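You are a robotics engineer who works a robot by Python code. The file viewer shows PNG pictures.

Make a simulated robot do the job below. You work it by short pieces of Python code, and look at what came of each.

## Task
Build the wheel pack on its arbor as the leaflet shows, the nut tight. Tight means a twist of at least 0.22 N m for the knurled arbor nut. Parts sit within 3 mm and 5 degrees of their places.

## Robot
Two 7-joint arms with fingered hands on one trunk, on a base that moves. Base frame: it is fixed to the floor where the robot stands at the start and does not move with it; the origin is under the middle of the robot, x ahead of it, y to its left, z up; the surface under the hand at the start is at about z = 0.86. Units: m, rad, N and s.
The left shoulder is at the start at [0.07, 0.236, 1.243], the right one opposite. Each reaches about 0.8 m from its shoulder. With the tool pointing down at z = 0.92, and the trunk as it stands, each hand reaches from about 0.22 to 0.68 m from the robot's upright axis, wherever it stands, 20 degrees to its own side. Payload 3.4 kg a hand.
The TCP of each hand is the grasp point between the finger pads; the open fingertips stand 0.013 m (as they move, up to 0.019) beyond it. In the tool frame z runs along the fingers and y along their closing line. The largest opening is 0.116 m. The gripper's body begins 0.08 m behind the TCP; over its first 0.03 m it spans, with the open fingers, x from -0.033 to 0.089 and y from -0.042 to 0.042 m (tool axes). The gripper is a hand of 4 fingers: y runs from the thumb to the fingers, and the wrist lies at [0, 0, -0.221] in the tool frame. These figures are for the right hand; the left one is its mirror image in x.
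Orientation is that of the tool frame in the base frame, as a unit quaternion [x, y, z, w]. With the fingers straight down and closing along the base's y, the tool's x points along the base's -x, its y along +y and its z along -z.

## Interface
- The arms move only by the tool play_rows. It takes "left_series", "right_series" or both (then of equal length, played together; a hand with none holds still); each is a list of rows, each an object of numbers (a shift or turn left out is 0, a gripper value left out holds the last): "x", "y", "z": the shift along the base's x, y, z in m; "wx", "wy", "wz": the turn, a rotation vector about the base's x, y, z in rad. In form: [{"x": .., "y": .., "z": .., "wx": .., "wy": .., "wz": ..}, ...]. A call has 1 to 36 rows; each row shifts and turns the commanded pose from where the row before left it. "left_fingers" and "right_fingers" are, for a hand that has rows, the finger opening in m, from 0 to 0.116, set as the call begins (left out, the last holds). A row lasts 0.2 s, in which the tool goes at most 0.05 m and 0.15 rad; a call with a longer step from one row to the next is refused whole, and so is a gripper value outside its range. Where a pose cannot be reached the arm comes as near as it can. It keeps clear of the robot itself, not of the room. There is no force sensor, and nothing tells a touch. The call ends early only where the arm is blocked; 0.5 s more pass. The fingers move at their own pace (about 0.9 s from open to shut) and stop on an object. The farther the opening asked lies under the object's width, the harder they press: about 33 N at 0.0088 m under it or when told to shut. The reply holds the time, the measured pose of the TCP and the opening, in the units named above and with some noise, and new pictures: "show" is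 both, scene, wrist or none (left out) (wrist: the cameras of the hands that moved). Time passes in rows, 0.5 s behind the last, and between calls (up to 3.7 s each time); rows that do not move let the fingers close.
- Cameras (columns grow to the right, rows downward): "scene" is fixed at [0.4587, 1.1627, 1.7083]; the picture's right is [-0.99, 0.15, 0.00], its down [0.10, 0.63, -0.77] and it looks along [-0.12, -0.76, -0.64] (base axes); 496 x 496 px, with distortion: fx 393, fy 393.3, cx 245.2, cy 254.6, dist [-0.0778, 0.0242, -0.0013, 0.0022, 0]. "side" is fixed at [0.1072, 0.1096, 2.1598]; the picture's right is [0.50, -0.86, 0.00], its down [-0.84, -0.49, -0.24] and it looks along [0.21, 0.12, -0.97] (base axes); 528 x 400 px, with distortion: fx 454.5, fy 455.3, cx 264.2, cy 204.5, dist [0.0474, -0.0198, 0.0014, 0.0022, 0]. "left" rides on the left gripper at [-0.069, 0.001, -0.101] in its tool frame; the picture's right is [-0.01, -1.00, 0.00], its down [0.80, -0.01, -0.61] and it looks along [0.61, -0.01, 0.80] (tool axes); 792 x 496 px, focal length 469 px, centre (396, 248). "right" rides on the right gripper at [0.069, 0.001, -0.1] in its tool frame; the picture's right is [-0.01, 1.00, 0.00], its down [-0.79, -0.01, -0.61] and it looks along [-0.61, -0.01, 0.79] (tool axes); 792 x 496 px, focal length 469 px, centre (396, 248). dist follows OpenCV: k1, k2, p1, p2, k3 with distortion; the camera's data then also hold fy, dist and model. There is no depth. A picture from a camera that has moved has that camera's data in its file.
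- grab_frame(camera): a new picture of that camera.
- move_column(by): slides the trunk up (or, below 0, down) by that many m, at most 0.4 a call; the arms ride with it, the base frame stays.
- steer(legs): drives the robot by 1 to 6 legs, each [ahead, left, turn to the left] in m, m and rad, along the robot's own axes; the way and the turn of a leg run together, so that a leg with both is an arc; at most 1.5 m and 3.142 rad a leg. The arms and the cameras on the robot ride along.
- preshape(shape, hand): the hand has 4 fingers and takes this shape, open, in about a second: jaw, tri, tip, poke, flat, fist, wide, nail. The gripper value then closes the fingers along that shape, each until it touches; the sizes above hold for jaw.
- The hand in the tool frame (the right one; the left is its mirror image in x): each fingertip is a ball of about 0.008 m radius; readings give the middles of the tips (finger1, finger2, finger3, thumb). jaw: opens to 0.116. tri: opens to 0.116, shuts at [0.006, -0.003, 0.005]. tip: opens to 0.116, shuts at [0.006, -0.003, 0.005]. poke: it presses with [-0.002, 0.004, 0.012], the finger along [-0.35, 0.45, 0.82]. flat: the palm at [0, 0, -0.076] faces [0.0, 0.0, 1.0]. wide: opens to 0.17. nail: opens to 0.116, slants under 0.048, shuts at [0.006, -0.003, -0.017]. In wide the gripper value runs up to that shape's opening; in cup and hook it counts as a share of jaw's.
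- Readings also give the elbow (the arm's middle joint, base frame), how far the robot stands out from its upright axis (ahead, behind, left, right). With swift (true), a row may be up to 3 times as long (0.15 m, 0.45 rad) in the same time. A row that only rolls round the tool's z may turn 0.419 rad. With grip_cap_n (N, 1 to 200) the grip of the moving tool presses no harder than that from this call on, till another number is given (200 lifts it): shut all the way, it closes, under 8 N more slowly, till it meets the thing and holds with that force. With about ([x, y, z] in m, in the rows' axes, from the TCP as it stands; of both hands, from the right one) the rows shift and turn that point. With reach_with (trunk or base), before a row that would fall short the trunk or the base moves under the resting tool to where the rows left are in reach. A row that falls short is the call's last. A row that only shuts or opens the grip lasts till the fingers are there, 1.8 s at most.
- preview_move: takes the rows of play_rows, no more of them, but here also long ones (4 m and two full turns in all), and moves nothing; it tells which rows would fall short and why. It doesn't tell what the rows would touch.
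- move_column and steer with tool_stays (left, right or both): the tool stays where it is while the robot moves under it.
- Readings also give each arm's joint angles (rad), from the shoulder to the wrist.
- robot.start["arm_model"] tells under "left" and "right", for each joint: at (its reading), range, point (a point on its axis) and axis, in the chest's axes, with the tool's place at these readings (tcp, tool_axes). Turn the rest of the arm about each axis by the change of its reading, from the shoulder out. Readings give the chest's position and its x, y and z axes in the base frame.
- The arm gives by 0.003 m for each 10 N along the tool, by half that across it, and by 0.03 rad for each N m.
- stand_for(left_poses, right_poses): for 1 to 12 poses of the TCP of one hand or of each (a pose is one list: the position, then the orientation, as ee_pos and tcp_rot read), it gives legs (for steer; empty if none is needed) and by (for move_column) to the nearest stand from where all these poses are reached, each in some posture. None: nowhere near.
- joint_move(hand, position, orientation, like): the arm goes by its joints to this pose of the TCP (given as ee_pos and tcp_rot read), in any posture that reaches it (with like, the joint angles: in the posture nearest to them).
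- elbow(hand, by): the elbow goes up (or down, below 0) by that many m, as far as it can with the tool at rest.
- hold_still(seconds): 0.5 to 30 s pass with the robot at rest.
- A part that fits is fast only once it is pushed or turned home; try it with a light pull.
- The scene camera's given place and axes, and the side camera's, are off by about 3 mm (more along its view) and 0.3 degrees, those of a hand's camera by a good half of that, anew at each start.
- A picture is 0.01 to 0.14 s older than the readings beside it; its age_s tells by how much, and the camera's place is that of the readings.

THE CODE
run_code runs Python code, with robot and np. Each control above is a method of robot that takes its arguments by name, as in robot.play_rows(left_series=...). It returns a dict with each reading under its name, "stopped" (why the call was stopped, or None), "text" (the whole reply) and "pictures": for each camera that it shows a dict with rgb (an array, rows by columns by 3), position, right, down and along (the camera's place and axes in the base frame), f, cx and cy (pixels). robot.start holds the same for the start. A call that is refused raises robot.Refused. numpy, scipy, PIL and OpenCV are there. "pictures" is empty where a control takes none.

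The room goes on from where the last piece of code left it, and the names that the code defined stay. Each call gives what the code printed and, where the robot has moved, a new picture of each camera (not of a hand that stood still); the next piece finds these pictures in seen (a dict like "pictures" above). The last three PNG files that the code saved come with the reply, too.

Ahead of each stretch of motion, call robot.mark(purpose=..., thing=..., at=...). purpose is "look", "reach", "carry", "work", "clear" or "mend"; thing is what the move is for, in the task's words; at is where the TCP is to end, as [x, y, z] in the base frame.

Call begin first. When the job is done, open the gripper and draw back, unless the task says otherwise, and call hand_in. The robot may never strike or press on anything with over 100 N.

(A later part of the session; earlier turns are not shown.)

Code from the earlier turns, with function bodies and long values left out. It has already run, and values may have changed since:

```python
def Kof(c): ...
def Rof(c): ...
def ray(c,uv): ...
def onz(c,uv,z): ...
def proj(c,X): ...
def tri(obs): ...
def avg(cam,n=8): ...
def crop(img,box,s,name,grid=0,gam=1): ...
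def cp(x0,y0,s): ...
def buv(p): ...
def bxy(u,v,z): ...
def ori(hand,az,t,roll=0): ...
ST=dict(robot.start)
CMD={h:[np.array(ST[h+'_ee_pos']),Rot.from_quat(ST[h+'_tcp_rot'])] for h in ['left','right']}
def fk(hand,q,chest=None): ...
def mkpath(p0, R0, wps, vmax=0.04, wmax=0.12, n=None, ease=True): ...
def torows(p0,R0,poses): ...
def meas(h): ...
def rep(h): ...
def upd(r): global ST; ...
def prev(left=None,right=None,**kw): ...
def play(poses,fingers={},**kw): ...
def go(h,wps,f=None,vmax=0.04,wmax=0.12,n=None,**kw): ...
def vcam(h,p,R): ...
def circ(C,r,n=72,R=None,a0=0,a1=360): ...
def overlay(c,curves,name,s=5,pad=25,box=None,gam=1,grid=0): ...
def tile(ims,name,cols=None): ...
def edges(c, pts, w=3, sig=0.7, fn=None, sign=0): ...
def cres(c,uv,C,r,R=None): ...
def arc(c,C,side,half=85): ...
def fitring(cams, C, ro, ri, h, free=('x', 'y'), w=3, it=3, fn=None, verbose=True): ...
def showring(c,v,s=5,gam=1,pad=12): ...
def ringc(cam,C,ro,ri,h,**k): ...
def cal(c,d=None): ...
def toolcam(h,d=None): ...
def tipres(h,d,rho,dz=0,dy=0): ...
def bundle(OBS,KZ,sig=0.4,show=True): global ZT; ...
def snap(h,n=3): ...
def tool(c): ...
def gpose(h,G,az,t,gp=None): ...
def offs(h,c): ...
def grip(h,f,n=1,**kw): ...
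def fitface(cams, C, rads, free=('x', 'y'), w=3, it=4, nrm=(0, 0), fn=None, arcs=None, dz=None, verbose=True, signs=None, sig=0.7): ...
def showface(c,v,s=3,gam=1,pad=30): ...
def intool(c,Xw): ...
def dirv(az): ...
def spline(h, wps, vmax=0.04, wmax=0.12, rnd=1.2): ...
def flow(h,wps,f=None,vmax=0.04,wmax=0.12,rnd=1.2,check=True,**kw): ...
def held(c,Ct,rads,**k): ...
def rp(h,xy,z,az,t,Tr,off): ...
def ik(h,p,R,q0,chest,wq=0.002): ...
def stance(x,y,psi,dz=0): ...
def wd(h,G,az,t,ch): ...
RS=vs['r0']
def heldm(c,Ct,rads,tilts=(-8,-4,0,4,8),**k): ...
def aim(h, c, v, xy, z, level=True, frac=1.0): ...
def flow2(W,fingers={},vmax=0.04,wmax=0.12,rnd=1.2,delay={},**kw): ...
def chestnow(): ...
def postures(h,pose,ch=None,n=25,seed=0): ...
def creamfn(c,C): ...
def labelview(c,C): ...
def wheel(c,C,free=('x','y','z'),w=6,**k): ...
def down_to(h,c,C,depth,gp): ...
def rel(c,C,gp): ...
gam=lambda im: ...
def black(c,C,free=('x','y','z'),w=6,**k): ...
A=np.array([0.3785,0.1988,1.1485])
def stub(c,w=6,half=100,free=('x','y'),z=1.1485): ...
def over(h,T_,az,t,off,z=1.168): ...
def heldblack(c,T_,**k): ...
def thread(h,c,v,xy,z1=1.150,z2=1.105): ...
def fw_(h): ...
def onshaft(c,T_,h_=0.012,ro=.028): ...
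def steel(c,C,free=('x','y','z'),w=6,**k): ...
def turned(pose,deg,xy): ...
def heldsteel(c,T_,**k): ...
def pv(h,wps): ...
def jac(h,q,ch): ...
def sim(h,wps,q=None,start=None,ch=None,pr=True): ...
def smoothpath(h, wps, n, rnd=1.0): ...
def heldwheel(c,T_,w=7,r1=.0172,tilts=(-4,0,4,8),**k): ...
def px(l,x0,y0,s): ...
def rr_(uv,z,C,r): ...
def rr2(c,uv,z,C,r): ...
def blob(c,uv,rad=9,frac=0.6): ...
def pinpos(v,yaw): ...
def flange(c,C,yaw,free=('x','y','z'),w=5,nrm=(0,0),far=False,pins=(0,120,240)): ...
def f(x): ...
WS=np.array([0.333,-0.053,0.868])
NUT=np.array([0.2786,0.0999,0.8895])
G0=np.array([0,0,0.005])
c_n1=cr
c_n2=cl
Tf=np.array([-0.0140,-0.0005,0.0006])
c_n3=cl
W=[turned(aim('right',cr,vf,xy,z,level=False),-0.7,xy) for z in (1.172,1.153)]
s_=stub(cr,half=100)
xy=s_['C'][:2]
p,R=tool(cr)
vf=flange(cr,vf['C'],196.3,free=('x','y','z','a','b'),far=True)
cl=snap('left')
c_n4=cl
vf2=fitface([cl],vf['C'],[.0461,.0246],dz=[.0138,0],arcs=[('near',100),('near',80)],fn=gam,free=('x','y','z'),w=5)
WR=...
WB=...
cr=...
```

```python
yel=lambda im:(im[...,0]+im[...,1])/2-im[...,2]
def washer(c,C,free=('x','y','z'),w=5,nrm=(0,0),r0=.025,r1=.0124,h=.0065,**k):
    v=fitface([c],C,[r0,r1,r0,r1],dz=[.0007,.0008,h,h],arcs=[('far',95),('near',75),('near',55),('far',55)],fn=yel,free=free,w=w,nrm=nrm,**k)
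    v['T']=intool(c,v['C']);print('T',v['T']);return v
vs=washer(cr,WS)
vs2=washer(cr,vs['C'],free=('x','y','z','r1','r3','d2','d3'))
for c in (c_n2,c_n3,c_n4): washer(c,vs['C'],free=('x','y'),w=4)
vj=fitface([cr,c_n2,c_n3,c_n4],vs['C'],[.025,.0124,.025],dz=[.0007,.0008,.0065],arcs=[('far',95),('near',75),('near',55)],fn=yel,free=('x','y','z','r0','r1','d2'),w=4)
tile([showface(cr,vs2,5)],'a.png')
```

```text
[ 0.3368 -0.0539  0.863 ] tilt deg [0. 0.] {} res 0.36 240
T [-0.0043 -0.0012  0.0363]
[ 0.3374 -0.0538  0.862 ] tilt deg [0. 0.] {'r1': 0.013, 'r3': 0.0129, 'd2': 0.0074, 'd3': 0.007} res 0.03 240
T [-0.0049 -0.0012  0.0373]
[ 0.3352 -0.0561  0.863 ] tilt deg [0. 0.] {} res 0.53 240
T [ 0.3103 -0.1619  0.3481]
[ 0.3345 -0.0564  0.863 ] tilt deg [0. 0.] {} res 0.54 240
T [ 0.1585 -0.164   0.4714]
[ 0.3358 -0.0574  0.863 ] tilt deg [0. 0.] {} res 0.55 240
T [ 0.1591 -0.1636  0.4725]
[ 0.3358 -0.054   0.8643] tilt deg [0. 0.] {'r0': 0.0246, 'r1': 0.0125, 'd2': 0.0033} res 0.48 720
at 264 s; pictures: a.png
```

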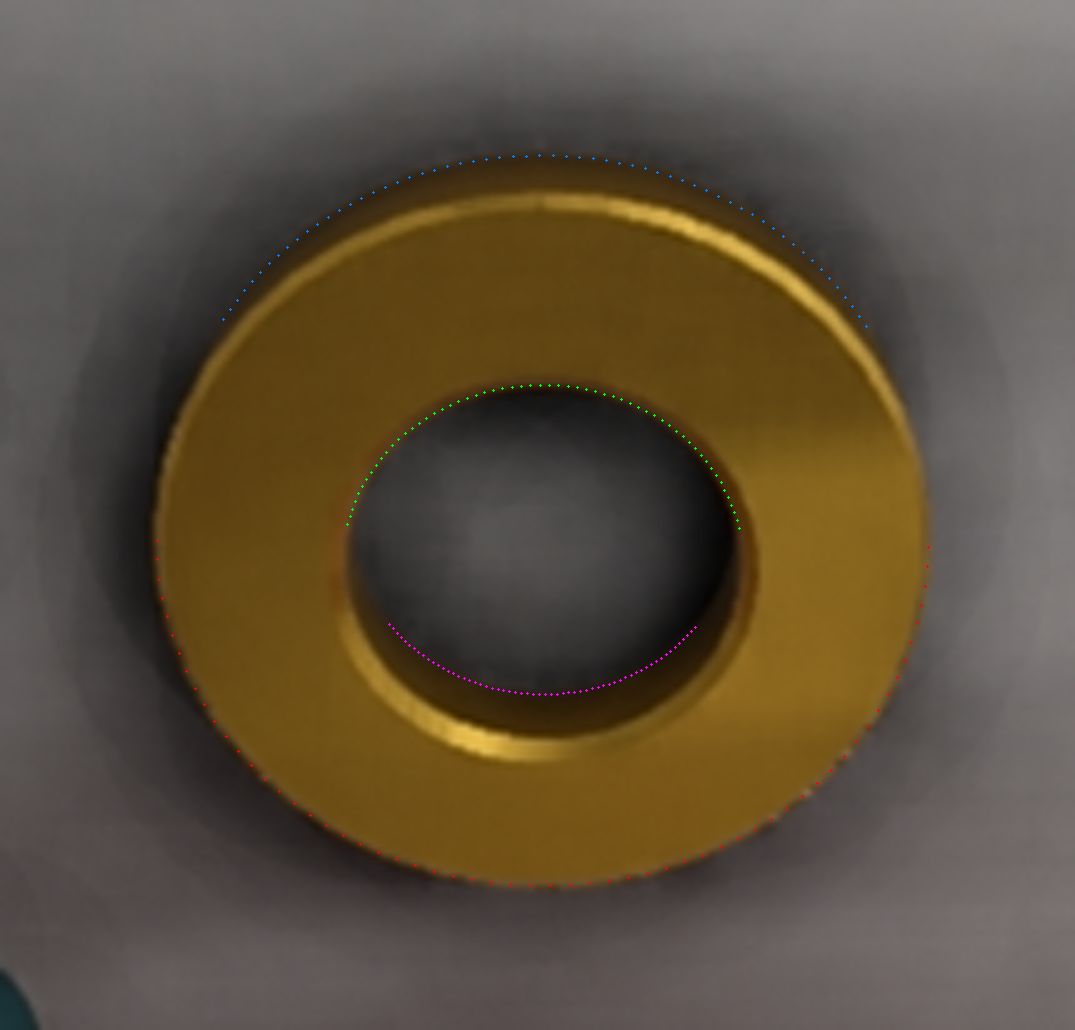

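```python
def washer(c,C,free=('x','y','z'),w=5,nrm=(0,0),r0=.024,r1=.0125,h=.0070,half=95,**k):
    v=fitface([c],C,[r0,r1,r0,r1],dz=[.0007,.0008,h,h],arcs=[('far',half),('near',75),('near',min(55,half)),('far',55)],fn=yel,free=free,w=w,nrm=nrm,**k)
    v['T']=intool(c,v['C']);print('T',v['T']);return v
vs=washer(cr,[0.3345,-0.0535,0.8675])
gq=down_to('right',cr,vs['C'],0.0,G0);print(gq[0])
play({'right':mkpath(*CMD['right'],[gq],vmax=0.008)},{'right':0.052})
cr=snap('right');offs('right',cr);vs=washer(cr,vs['C'],half=50);print(np.array(ST['right_fingertips']))
tile([showface(cr,vs,4,pad=70)],'a.png')
```

```text
[ 0.3345 -0.0543  0.8676] tilt deg [0. 0.] {} res 0.01 240
T [-0.0019 -0.0011  0.0317]
[ 0.3351 -0.0537  0.8713]
right pos [ 0.336  -0.0536  0.8737] err mm [0.9 0.1 2.4] rot err deg [-0.11 -0.01 -0.18] grip 0.052 q [ 0.45  0.75 -1.49  1.92  0.53 -1.24 -0.07] elbow [0.3617, -0.3334, 1.2149]
right true-cmd mm [0.1 0.7 1.4] deg [-0.17  0.09  0.01]
[ 0.3339 -0.0529  0.8676] tilt deg [0. 0.] {} res 0.02 240
T [0.0012 0.0004 0.0051]
[[ 0.0188  0.0341  0.0049]
 [-0.0188  0.0336  0.0049]
 [-0.0186 -0.0343  0.005 ]
 [ 0.019  -0.0333  0.0049]]
at 265 s; pictures: scene, right, side, a.png
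```

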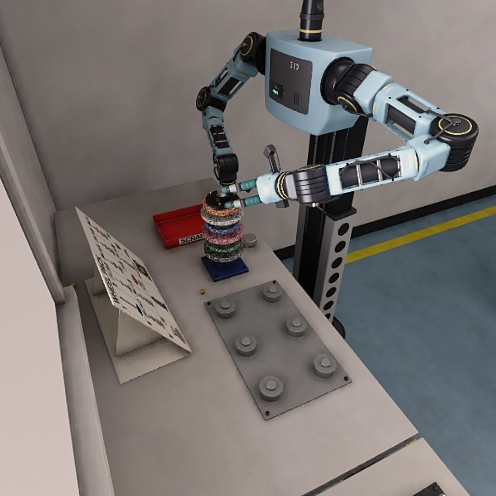

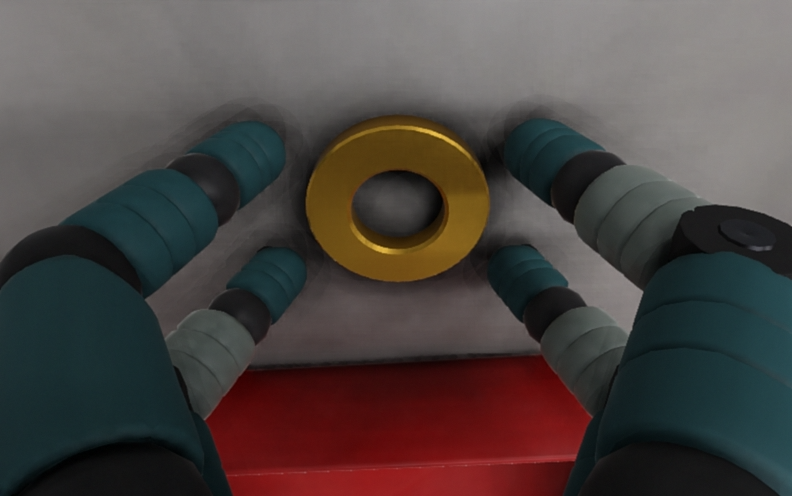

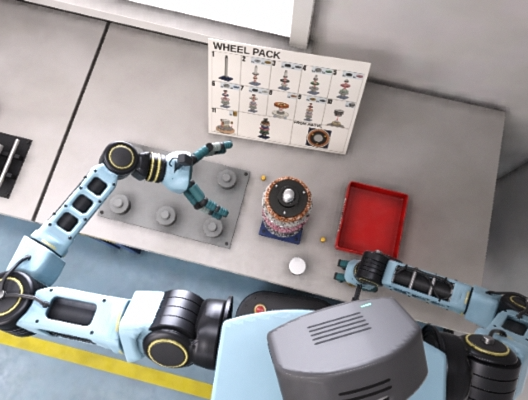

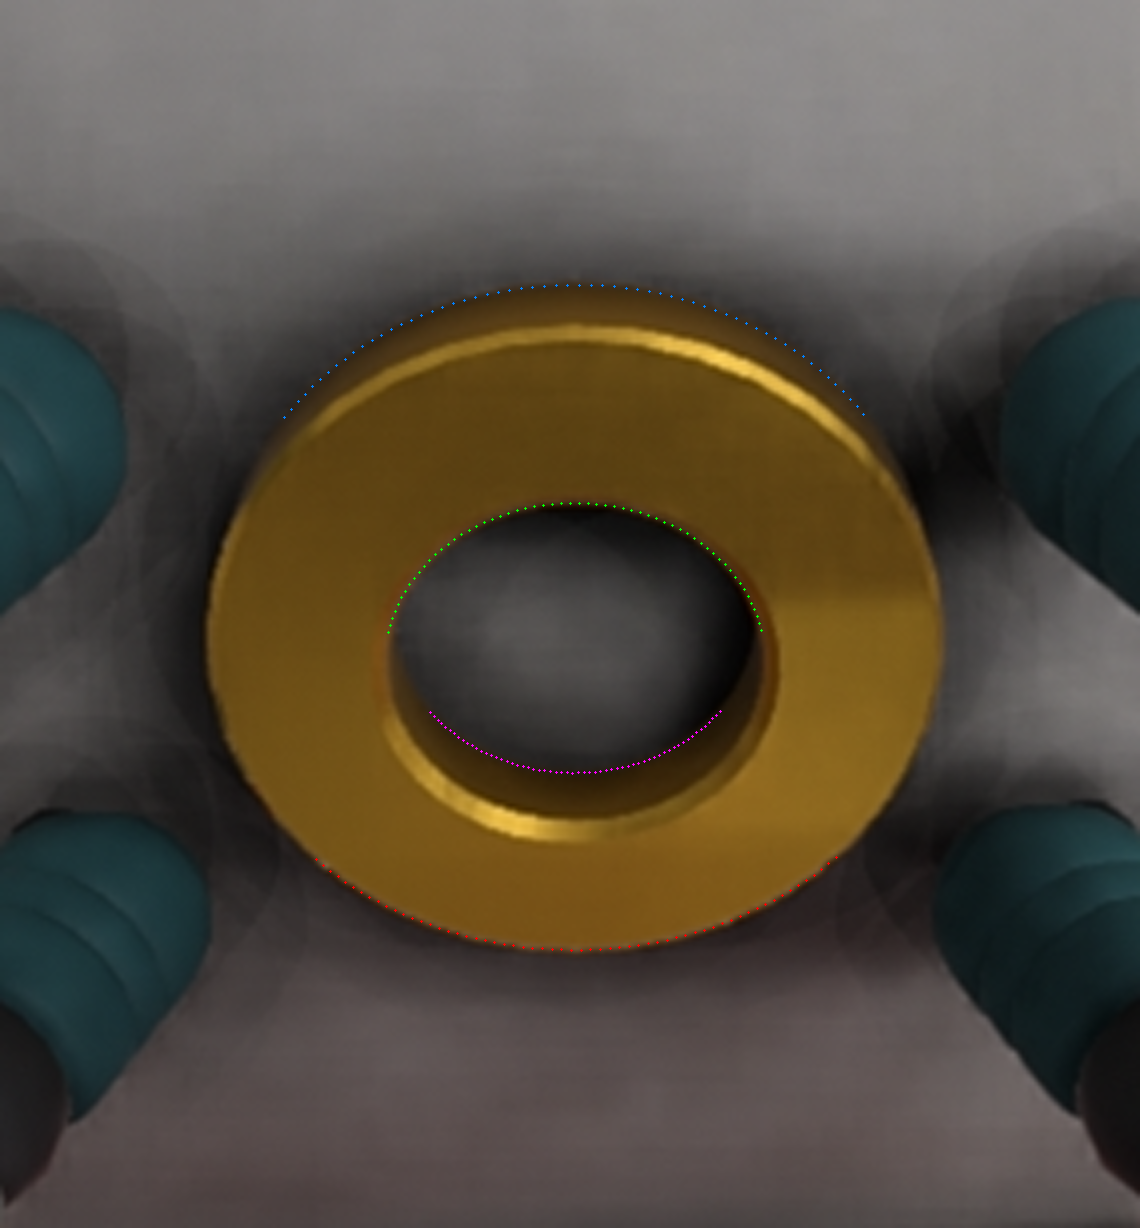

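```python
gq=down_to('right',cr,vs['C'],0.0009,G0)
play({'right':[gq,gq,gq]},{'right':0.023})
cr=snap('right');vs=washer(cr,vs['C'],half=45);print(np.array(ST['right_fingertips']))
robot.mark(purpose='carry',thing='brass washer',at=gpose('right',[A[0],A[1],1.140],192,0,G0)[0].tolist())
Tws=vs['T']
play({'right':mkpath(*CMD['right'],[(CMD['right'][0]+[0,0,0.022],None)],vmax=0.006)})
cr=snap('right');p,R=tool(cr);print(np.array(ST['right_fingertips']))
vs=washer(cr,p+R.apply(Tws),half=45,free=('x','y','z','a','b'))
tile([showface(cr,vs,4,pad=70)],'a.png')
```

```text
right pos [ 0.3329 -0.0529  0.8767] err mm [-0.9  0.7  6.4] rot err deg [0.11 0.01 0.06] grip 0.0303 q [ 0.45  0.75 -1.49  1.93  0.53 -1.25 -0.06] elbow [0.3594, -0.3343, 1.2179]
[ 0.3336 -0.0541  0.8683] tilt deg [0. 0.] {} res 0.24 239
T [ 0.0007 -0.0012  0.0077]
[[ 0.0183  0.0168  0.0024]
 [-0.0187  0.0171  0.0016]
 [-0.0194 -0.0183  0.0026]
 [ 0.0197 -0.0177  0.0022]]
right pos [ 0.3347 -0.0542  0.8927] err mm [ 0.9 -0.6  0.4] rot err deg [-0.    0.    0.06] grip 0.0302 q [ 0.46  0.78 -1.48  1.99  0.54 -1.29 -0.05] elbow [0.3627, -0.3391, 1.2234]
[[ 0.0183  0.0168  0.0024]
 [-0.0187  0.0171  0.0016]
 [-0.0194 -0.0183  0.0026]
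 [ 0.0197 -0.0177  0.0022]]
[ 0.3341 -0.0543  0.8854] tilt deg [0.  0.2] {} res 0.23 240
T [ 0.001  -0.0011  0.0079]
at 268 s; pictures: scene, right, side, a.png
```

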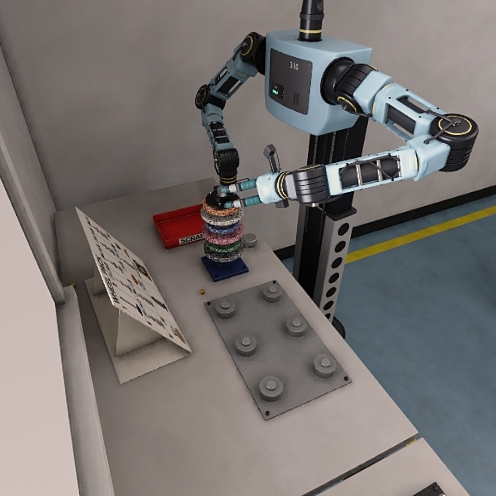

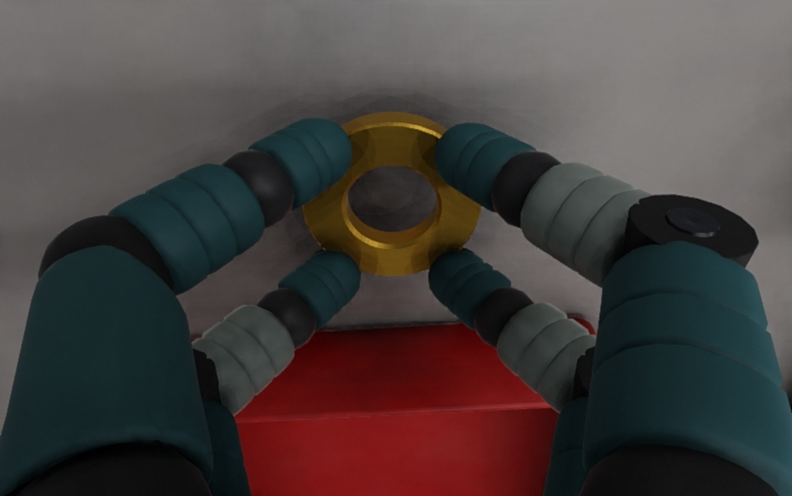

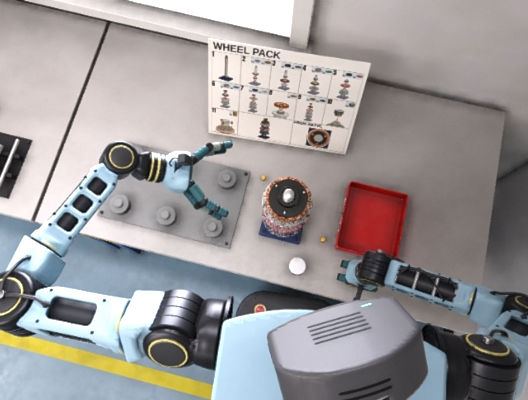

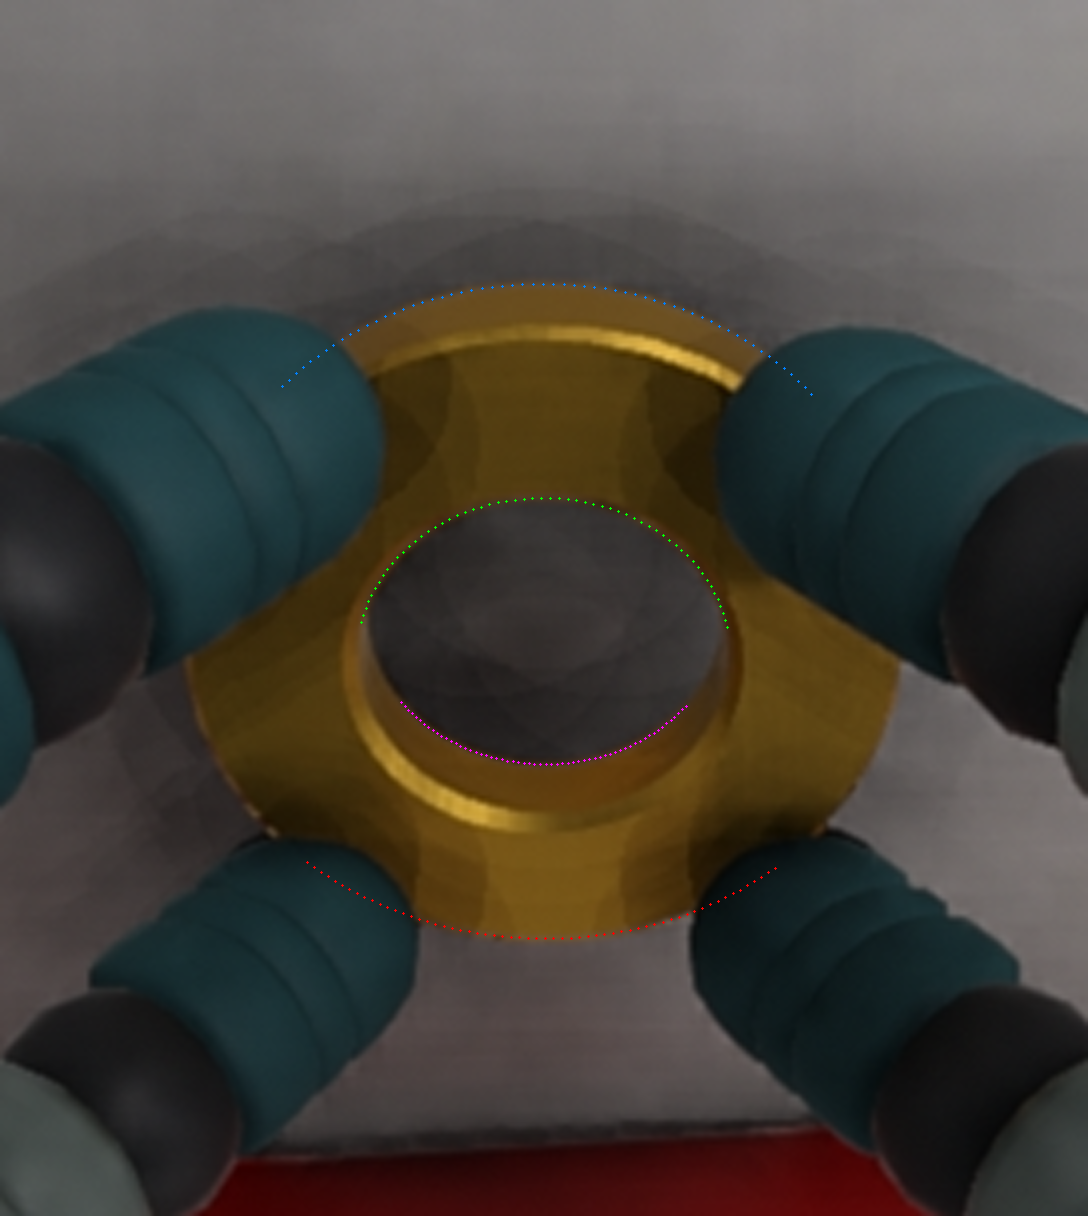

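```python
c0=cr
upd(robot.hold_still(seconds=3));print(np.array(ST['right_fingertips']),ST['right_grip_width'])
cr=snap('right')
def washer2(c,C,free=('x','y','z'),w=4,nrm=(0,0),**k):
    v=fitface([c],C,[.024,.0125,.024,.0125],dz=[.0007,.0008,.007,.007],arcs=[('far',22),('near',75),('near',28),('far',55)],fn=yel,free=free,w=w,nrm=nrm,**k)
    v['T']=intool(c,v['C']);print('T',np.round(v['T']*1e3,2));return v
for c in (c0,cr):
    p,R=tool(c);vs=washer2(c,p+R.apply(Tws),free=('x','y','z','a','b'))
d=np.abs(cr['rgb'].astype(float)-c0['rgb']).mean(-1)
tile([crop(cr,(230,80,560,330),3,None,gam=.6),crop(np.clip(d*10,0,255).astype(np.uint8)[...,None].repeat(3,2),(230,80,560,330),3,None)],'a.png',1)
```

```text
[[ 0.0183  0.0168  0.0024]
 [-0.0187  0.0171  0.0016]
 [-0.0194 -0.0183  0.0026]
 [ 0.0197 -0.0177  0.0022]] 0.0302
[ 0.334  -0.0543  0.8856] tilt deg [-0.1  0.3] {} res 0.01 240
T [ 1.08 -1.14  7.68]
[ 0.334  -0.0542  0.8854] tilt deg [0.  0.2] {} res 0.01 240
T [ 1.04 -1.15  7.78]
at 271 s; pictures: scene, side, a.png
```

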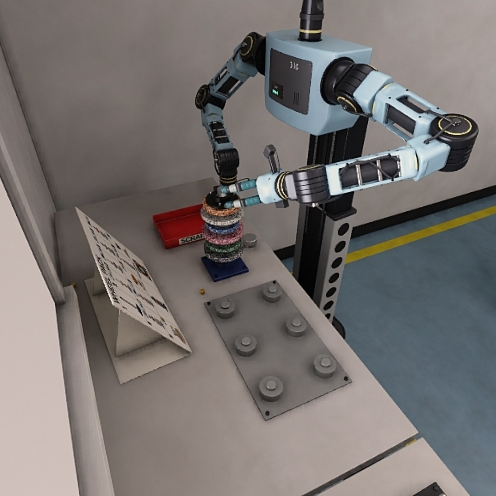

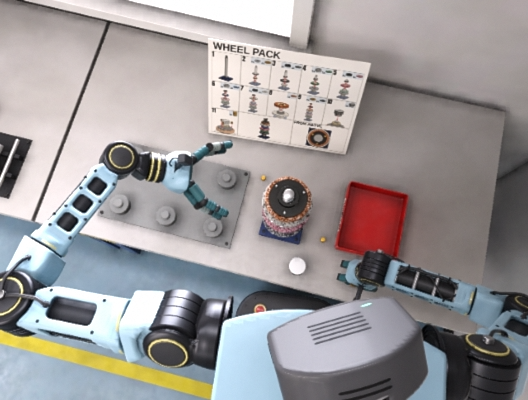

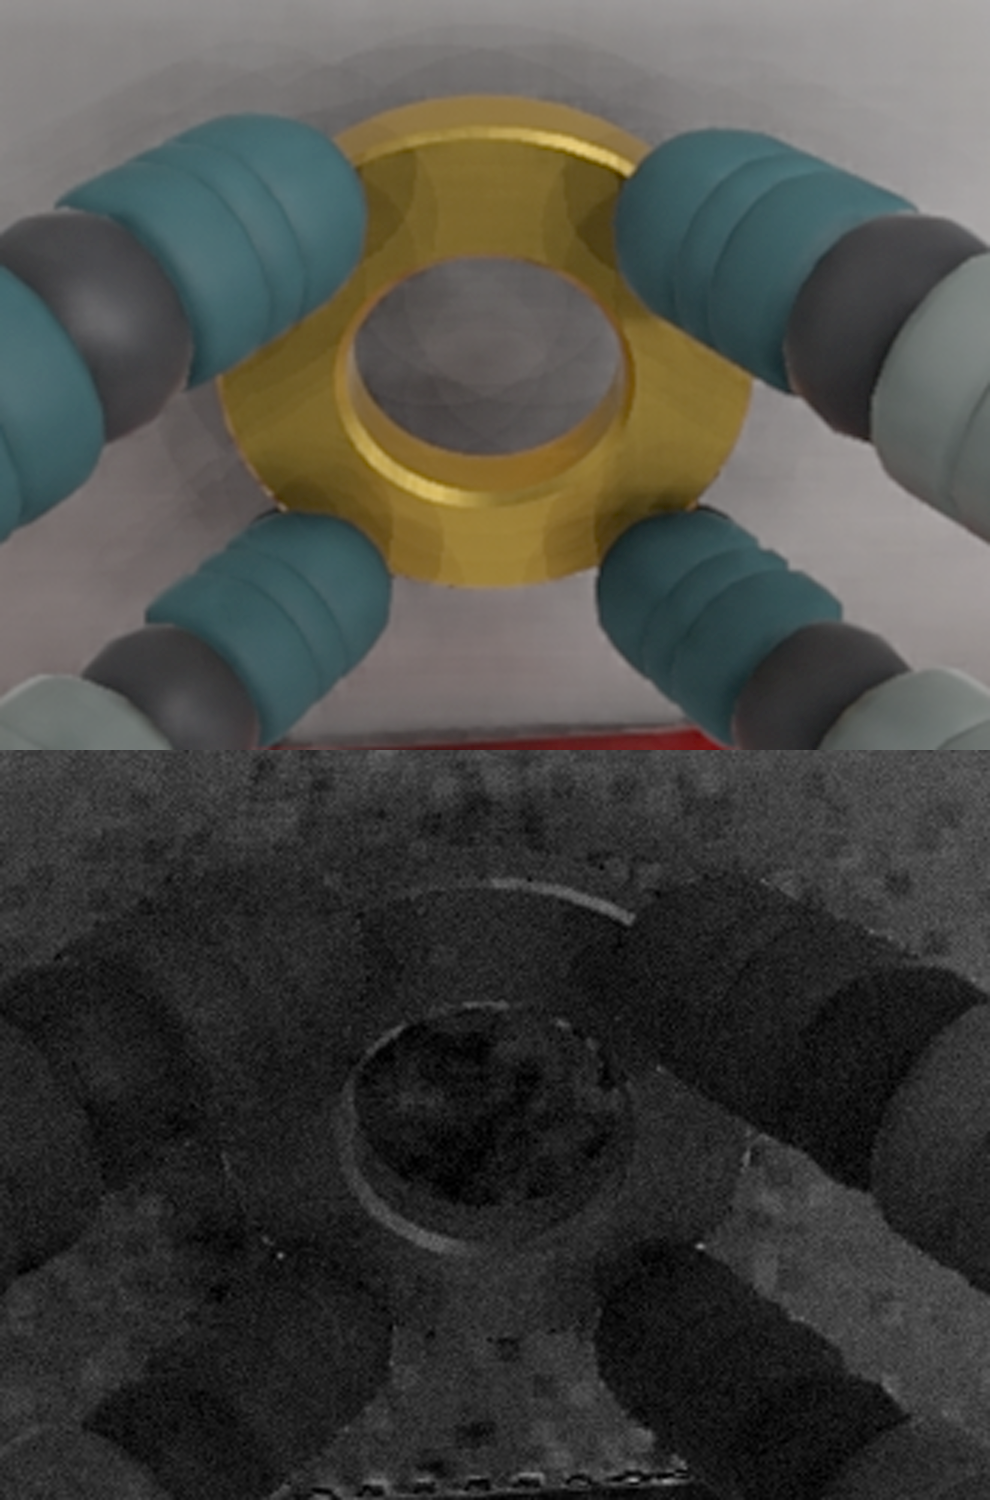

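```python
Tws=vs['T'];offV=np.array([0.0003,0.0003,0.0])
WR=[rp('right',xy_,z,192,0,Tws,offV) for xy_,z in [((0.345,-0.03),0.99),((0.392,0.095),1.145),((0.383,0.165),1.173),(A,1.173),(A,1.165)]]
sim('right',WR+[rp('right',A,1.139,192,0,Tws,offV)])
if pv('right',WR+[rp('right',A,1.139,192,0,Tws,offV)]):
    play({'right':smoothpath('right',WR,25)})
    cr=snap('right');offs('right',cr);p,R=tool(cr);vs=washer2(cr,p+R.apply(Tws),free=('x','y','z','a','b'));print(np.array(ST['right_fingertips']))
    vf=fitface([cr],[A[0],A[1],1.1323],[.0461,.0246],dz=[.0138,0],arcs=[('near',50),('near',50)],fn=gam,free=('x','y'),w=5)
    cl=snap('left')
    tile([overlay(cr,vs['curves'](cr)+vf['curves'](cr)+[circ(A,RS)],None,4,pad=30,gam=.6)],'a.png')
    crop(cl,(300,0,520,200),4,'b.png',gam=.7)
```

```text
[ 0.345 -0.029  0.998] [ 0.59  0.78 -1.37  2.24  0.73 -1.58 -0.01] err 0.0002 elbow [ 0.39 -0.33  1.24]
[0.392 0.096 1.153] [ 0.95  0.31 -1.13  1.97  1.08 -1.97  0.04] err 0.0002 elbow [ 0.44 -0.19  1.27]
[0.383 0.166 1.181] [ 1.07  0.05 -1.14  1.7   1.08 -1.99  0.05] err 0.0002 elbow [ 0.43 -0.11  1.29]
[0.379 0.2   1.181] [ 1.11 -0.06 -1.16  1.55  1.06 -1.95  0.02] err 0.0002 elbow [ 0.42 -0.09  1.3 ]
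[0.379 0.2   1.173] [ 1.09 -0.05 -1.17  1.55  1.05 -1.94  0.02] err 0.0001 elbow [ 0.42 -0.09  1.3 ]
[0.379 0.2   1.147] [ 1.06 -0.04 -1.21  1.54  1.02 -1.88  0.  ] err 0.0001 elbow [ 0.42 -0.09  1.29]
right every row is in reach
right pos [0.3803 0.1979 1.1735] err mm [ 1.3 -1.9  0.7] rot err deg [0.   0.   0.06] grip 0.0292 q [ 1.32  0.04 -1.38  1.58  1.32 -1.74  0.12] elbow [0.4466, -0.0979, 1.348]
right true-cmd mm [ 0.  -2.   0.4] deg [-0.1  -0.01  0.02]
[0.378  0.1962 1.1656] tilt deg [-0.8  1.8] {} res 0.25 240
T [ 1.33 -1.36  7.58]
[[ 0.0192  0.0165  0.002 ]
 [-0.0192  0.0162  0.0027]
 [-0.0194 -0.0183  0.0026]
 [ 0.0197 -0.0177  0.0022]]
[0.3774 0.1974 1.1323] tilt deg [0. 0.] {} res 0.31 120
at 277 s; pictures: scene, right, side, a.png, b.png
```

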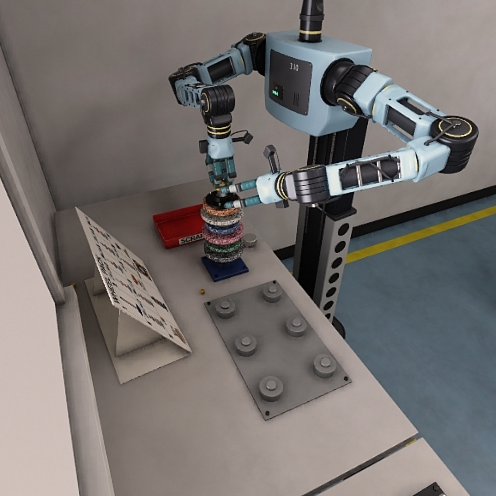

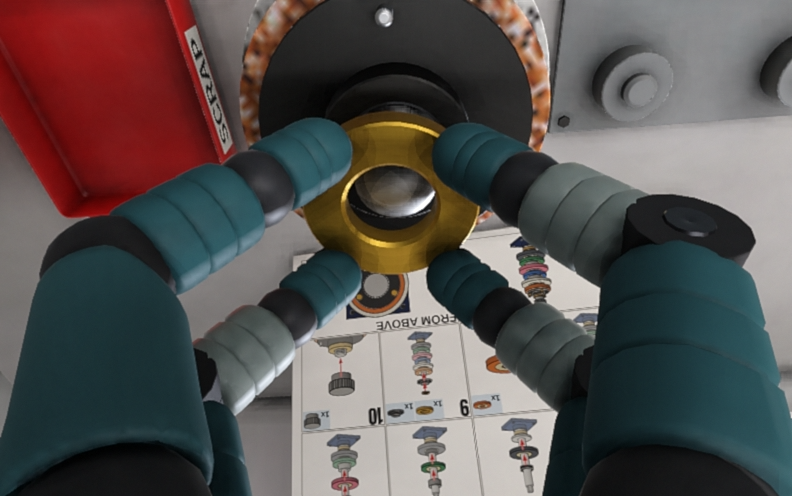

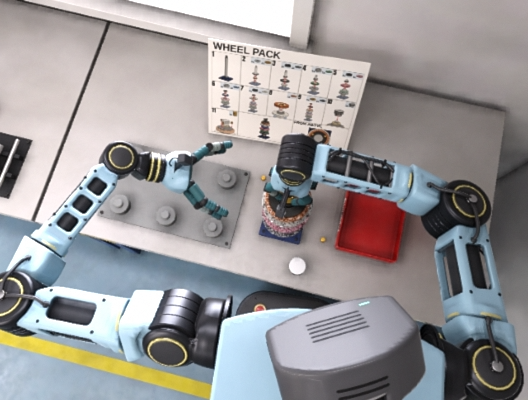

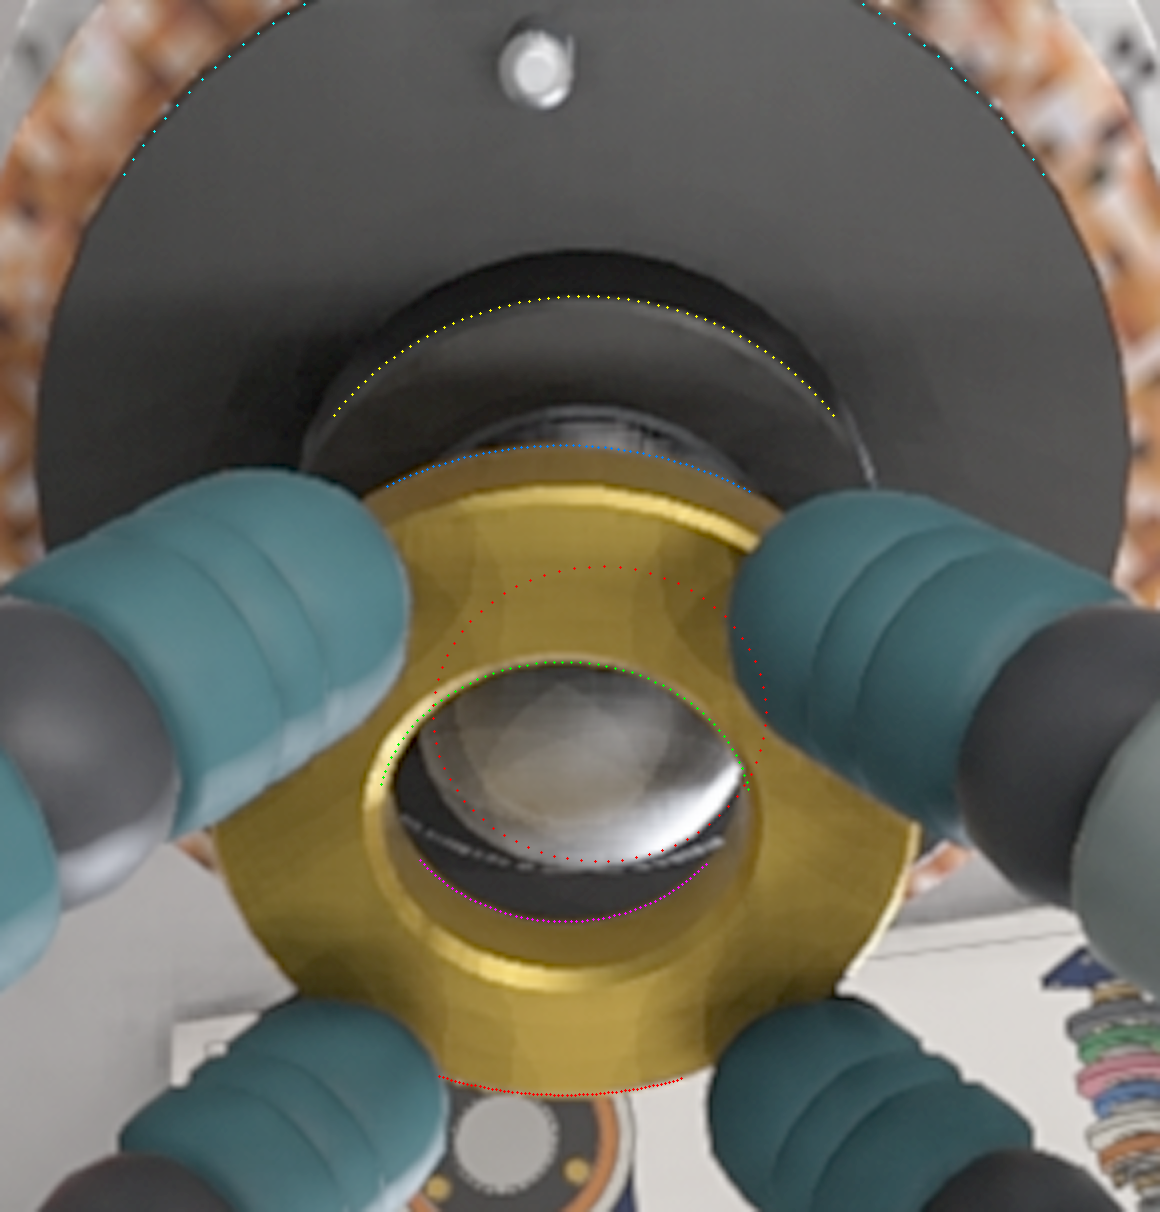

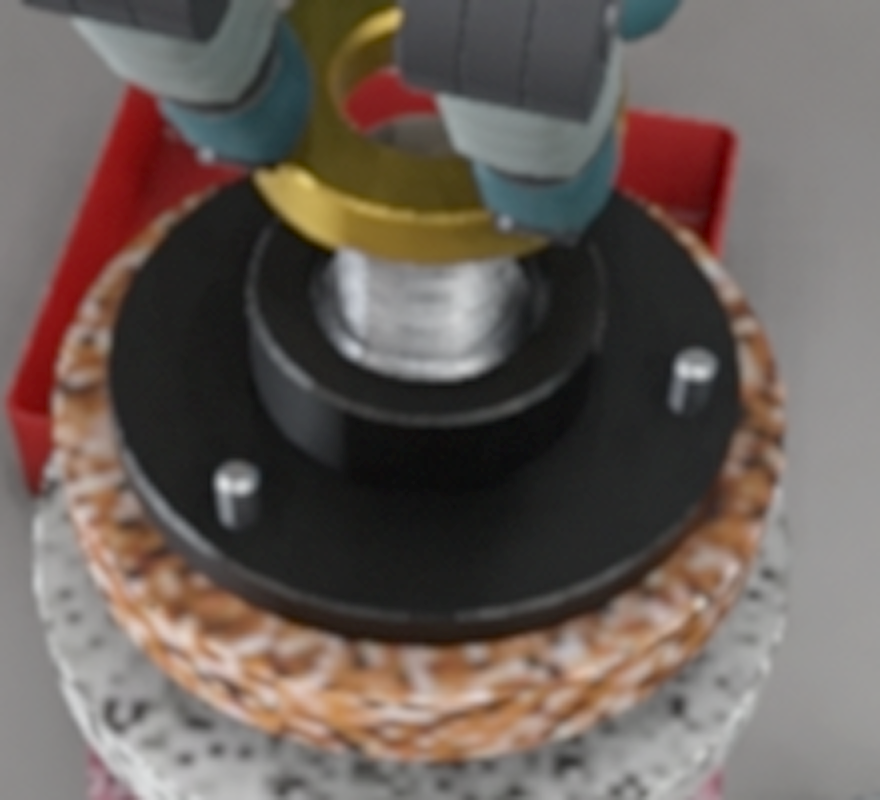

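```python
s_=stub(cr,half=70,w=5);vs=washer2(cr,vs['C'],free=('x','y','z'),w=3)
xy=(s_['C'][:2]+vf['C'][:2])/2
play({'right':mkpath(*CMD['right'],[aim('right',cr,vs,xy,1.1585,level=False)],vmax=0.006)})
cr=snap('right');offs('right',cr);p,R=tool(cr);vs=washer2(cr,p+R.apply(vs['T']),w=3);s_=stub(cr,half=70,w=5)
vf=fitface([cr],[A[0],A[1],1.1323],[.0461,.0246],dz=[.0138,0],arcs=[('near',50),('near',50)],fn=gam,free=('x','y'),w=5)
tile([overlay(cr,vs['curves'](cr)+vf['curves'](cr)+s_['curves'](cr),None,4,pad=30,gam=.6)],'a.png')
```

```text
[0.3793 0.1979 1.1485] tilt deg [0. 0.] {} res 0.24 60
[0.3787 0.1963 1.1639] tilt deg [0. 0.] {} res 0.27 240
T [ 0.6  -1.41  9.26]
right pos [0.38   0.2006 1.1677] err mm [ 1.4 -0.6  0.3] rot err deg [-0.11 -0.01  0.05] grip 0.0292 q [ 1.31  0.03 -1.39  1.58  1.31 -1.74  0.11] elbow [0.4465, -0.0973, 1.3463]
right true-cmd mm [-0.3 -0.3 -0.8] deg [-0.13  0.04  0.09]
[0.3779 0.1993 1.1575] tilt deg [0. 0.] {} res 0.26 240
T [ 0.71 -1.42  9.  ]
[0.3781 0.1999 1.1485] tilt deg [0. 0.] {} res 0.25 60
[0.3767 0.1996 1.1323] tilt deg [0. 0.] {} res 0.2 118
at 278 s; pictures: scene, right, side, a.png
```

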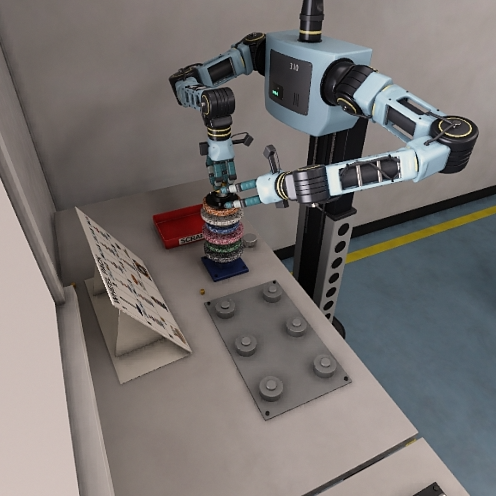

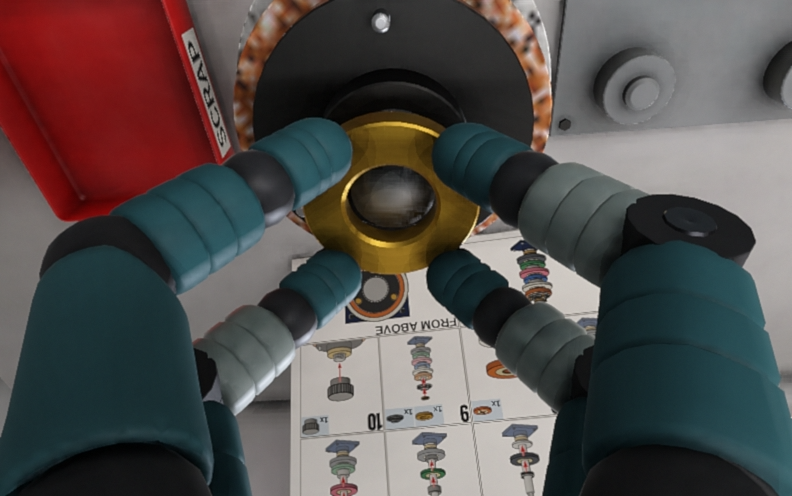

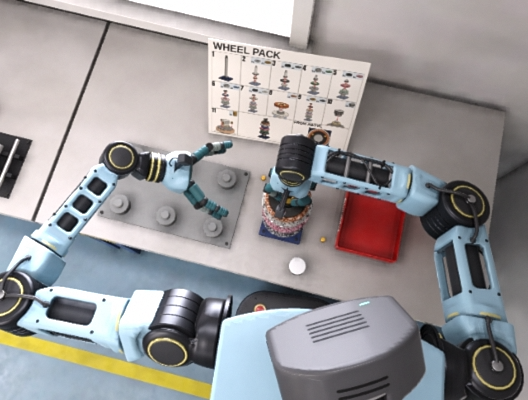

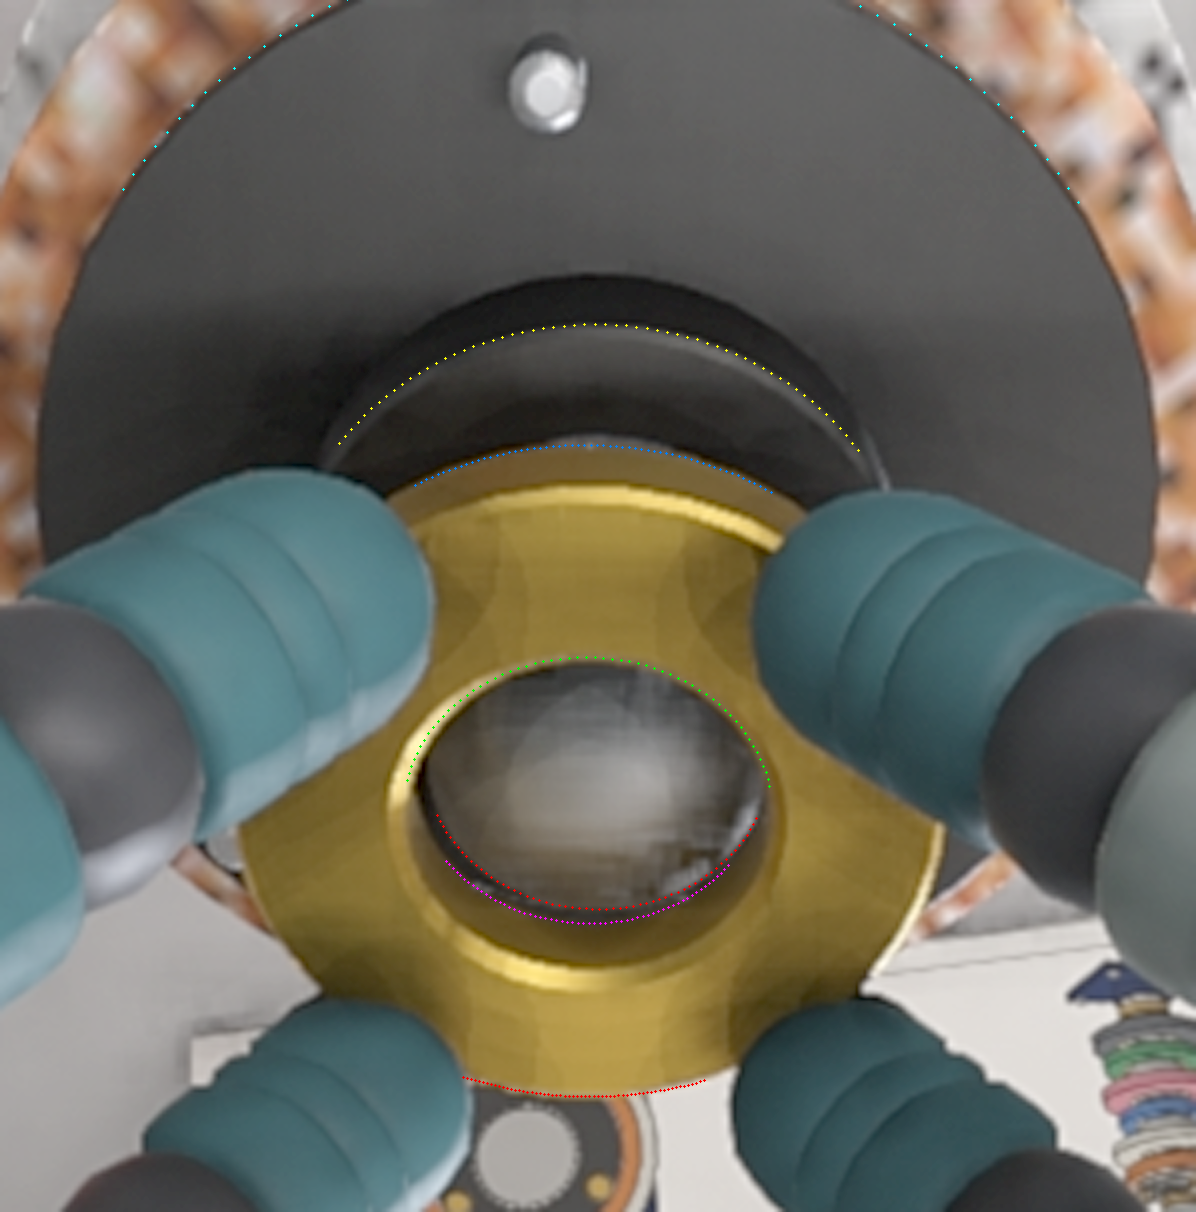

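```python
play({'right':mkpath(*CMD['right'],[(CMD['right'][0]+[-0.0003,0.0003,-0.0188],None)],vmax=0.0045)})
cr=snap('right');offs('right',cr);p,R=tool(cr);vs=washer2(cr,p+R.apply(Tws),free=('x','y','z','a','b'),w=3);print(np.array(ST['right_fingertips']))
cl=snap('left');crop(cl,(300,0,520,200),4,'b.png',gam=.7)
```

```text
right pos [0.379  0.2005 1.15  ] err mm [ 0.7 -1.   1.4] rot err deg [ 0.01 -0.11  0.05] grip 0.0292 q [ 1.29  0.03 -1.42  1.56  1.28 -1.7   0.1 ] elbow [0.446, -0.0994, 1.3377]
right true-cmd mm [ 0.6 -0.6  0.7] deg [-0.19  0.    0.  ]
[0.3781 0.1993 1.1412] tilt deg [-0.6  0.8] {} res 0.24 239
T [ 1.13 -1.34  8.04]
[[ 0.0192  0.0165  0.002 ]
 [-0.0192  0.0162  0.0027]
 [-0.0194 -0.0183  0.0026]
 [ 0.0197 -0.0177  0.0022]]
at 280 s; pictures: scene, right, side, b.png
```

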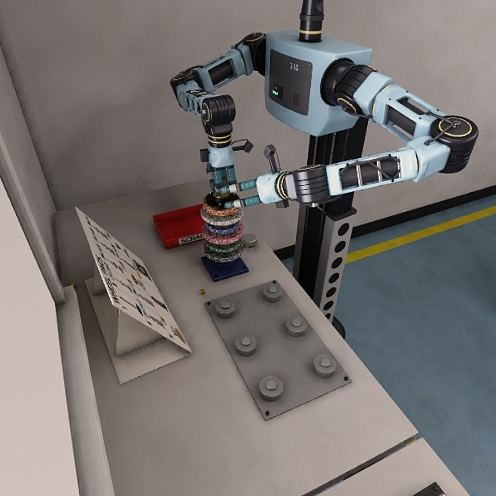

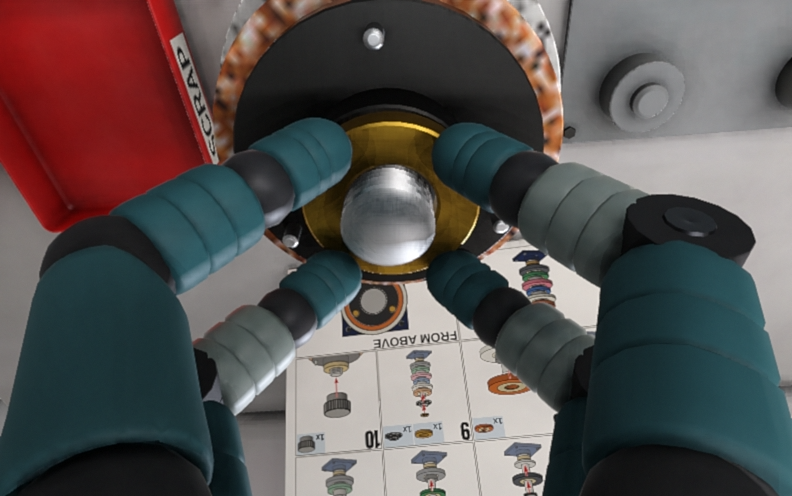

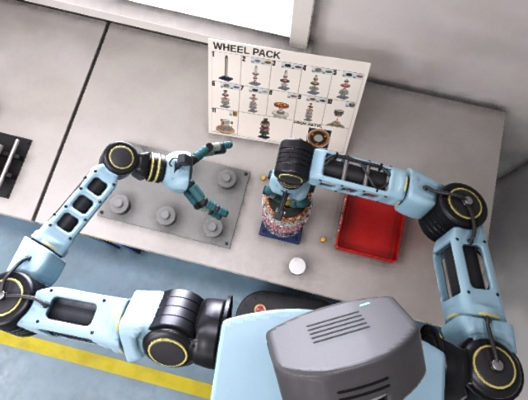

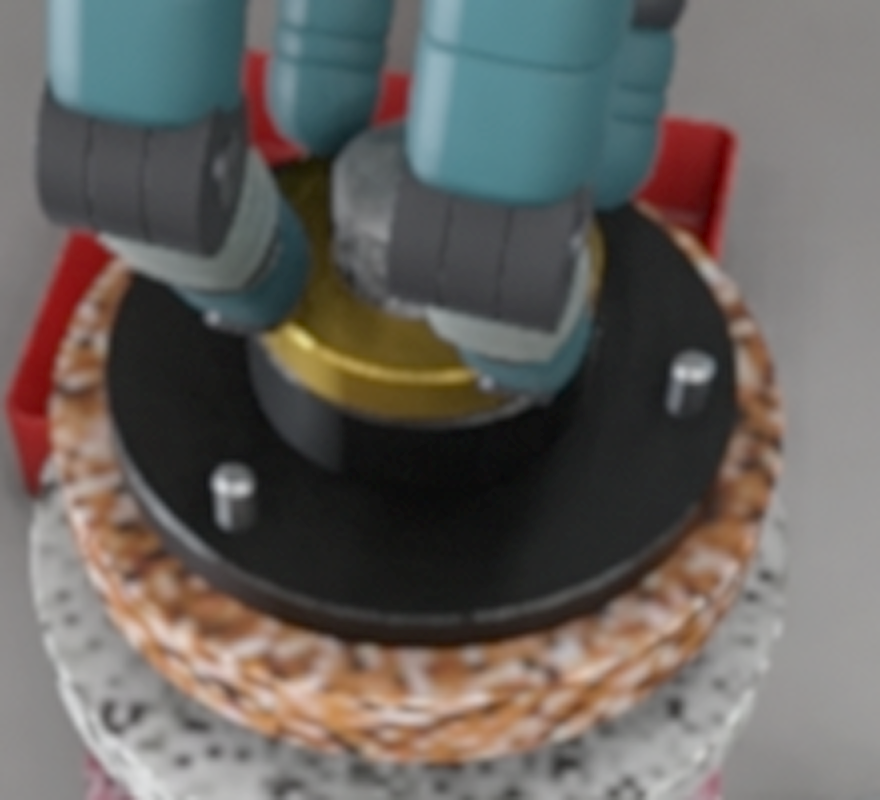

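```python
robot.mark(purpose='clear',thing='brass washer',at=(CMD['right'][0]+[0,0,0.03]).tolist())
play({'right':[tuple(CMD['right'])]*2},{'right':0.056});print(np.array(ST['right_fingertips']))
cr=snap('right');vs=washer(cr,vs['C'],half=50,w=3) if False else fitface([cr],vs['C'],[.024,.024],dz=[.0007,.007],arcs=[('far',100),('near',55)],fn=yel,free=('x','y','z'),w=4)
s_=stub(cr,half=100,w=5,free=('x','y','z'));c_wsh=cr
ims=[]
for c in (c_n1,c_n2,c_n3):
    uv=proj(c,NUT);print(uv);ims.append(crop(c,(uv[0]-40,max(uv[1]-35,0),uv[0]+40,uv[1]+50),7,None,grid=10))
tile(ims,'a.png')
```

```text
right pos [0.378  0.2012 1.15  ] err mm [-0.3 -0.3  1.4] rot err deg [ 0.01 -0.11  0.05] grip 0.0572 q [ 1.29  0.03 -1.42  1.57  1.28 -1.7   0.11] elbow [0.4441, -0.0988, 1.3349]
[[ 0.0192  0.0377  0.006 ]
 [-0.02    0.0358  0.0047]
 [-0.0199 -0.0375  0.0044]
 [ 0.0181 -0.0372  0.0043]]
[0.3781 0.1989 1.1407] tilt deg [0. 0.] {} res 0.01 120
[0.3807 0.199  1.1476] tilt deg [0. 0.] {} res 0.24 60
[198.3772  13.8181]
[521.3595 398.851 ]
[525.7436 217.2899]
at 281 s; pictures: scene, right, side, a.png
```

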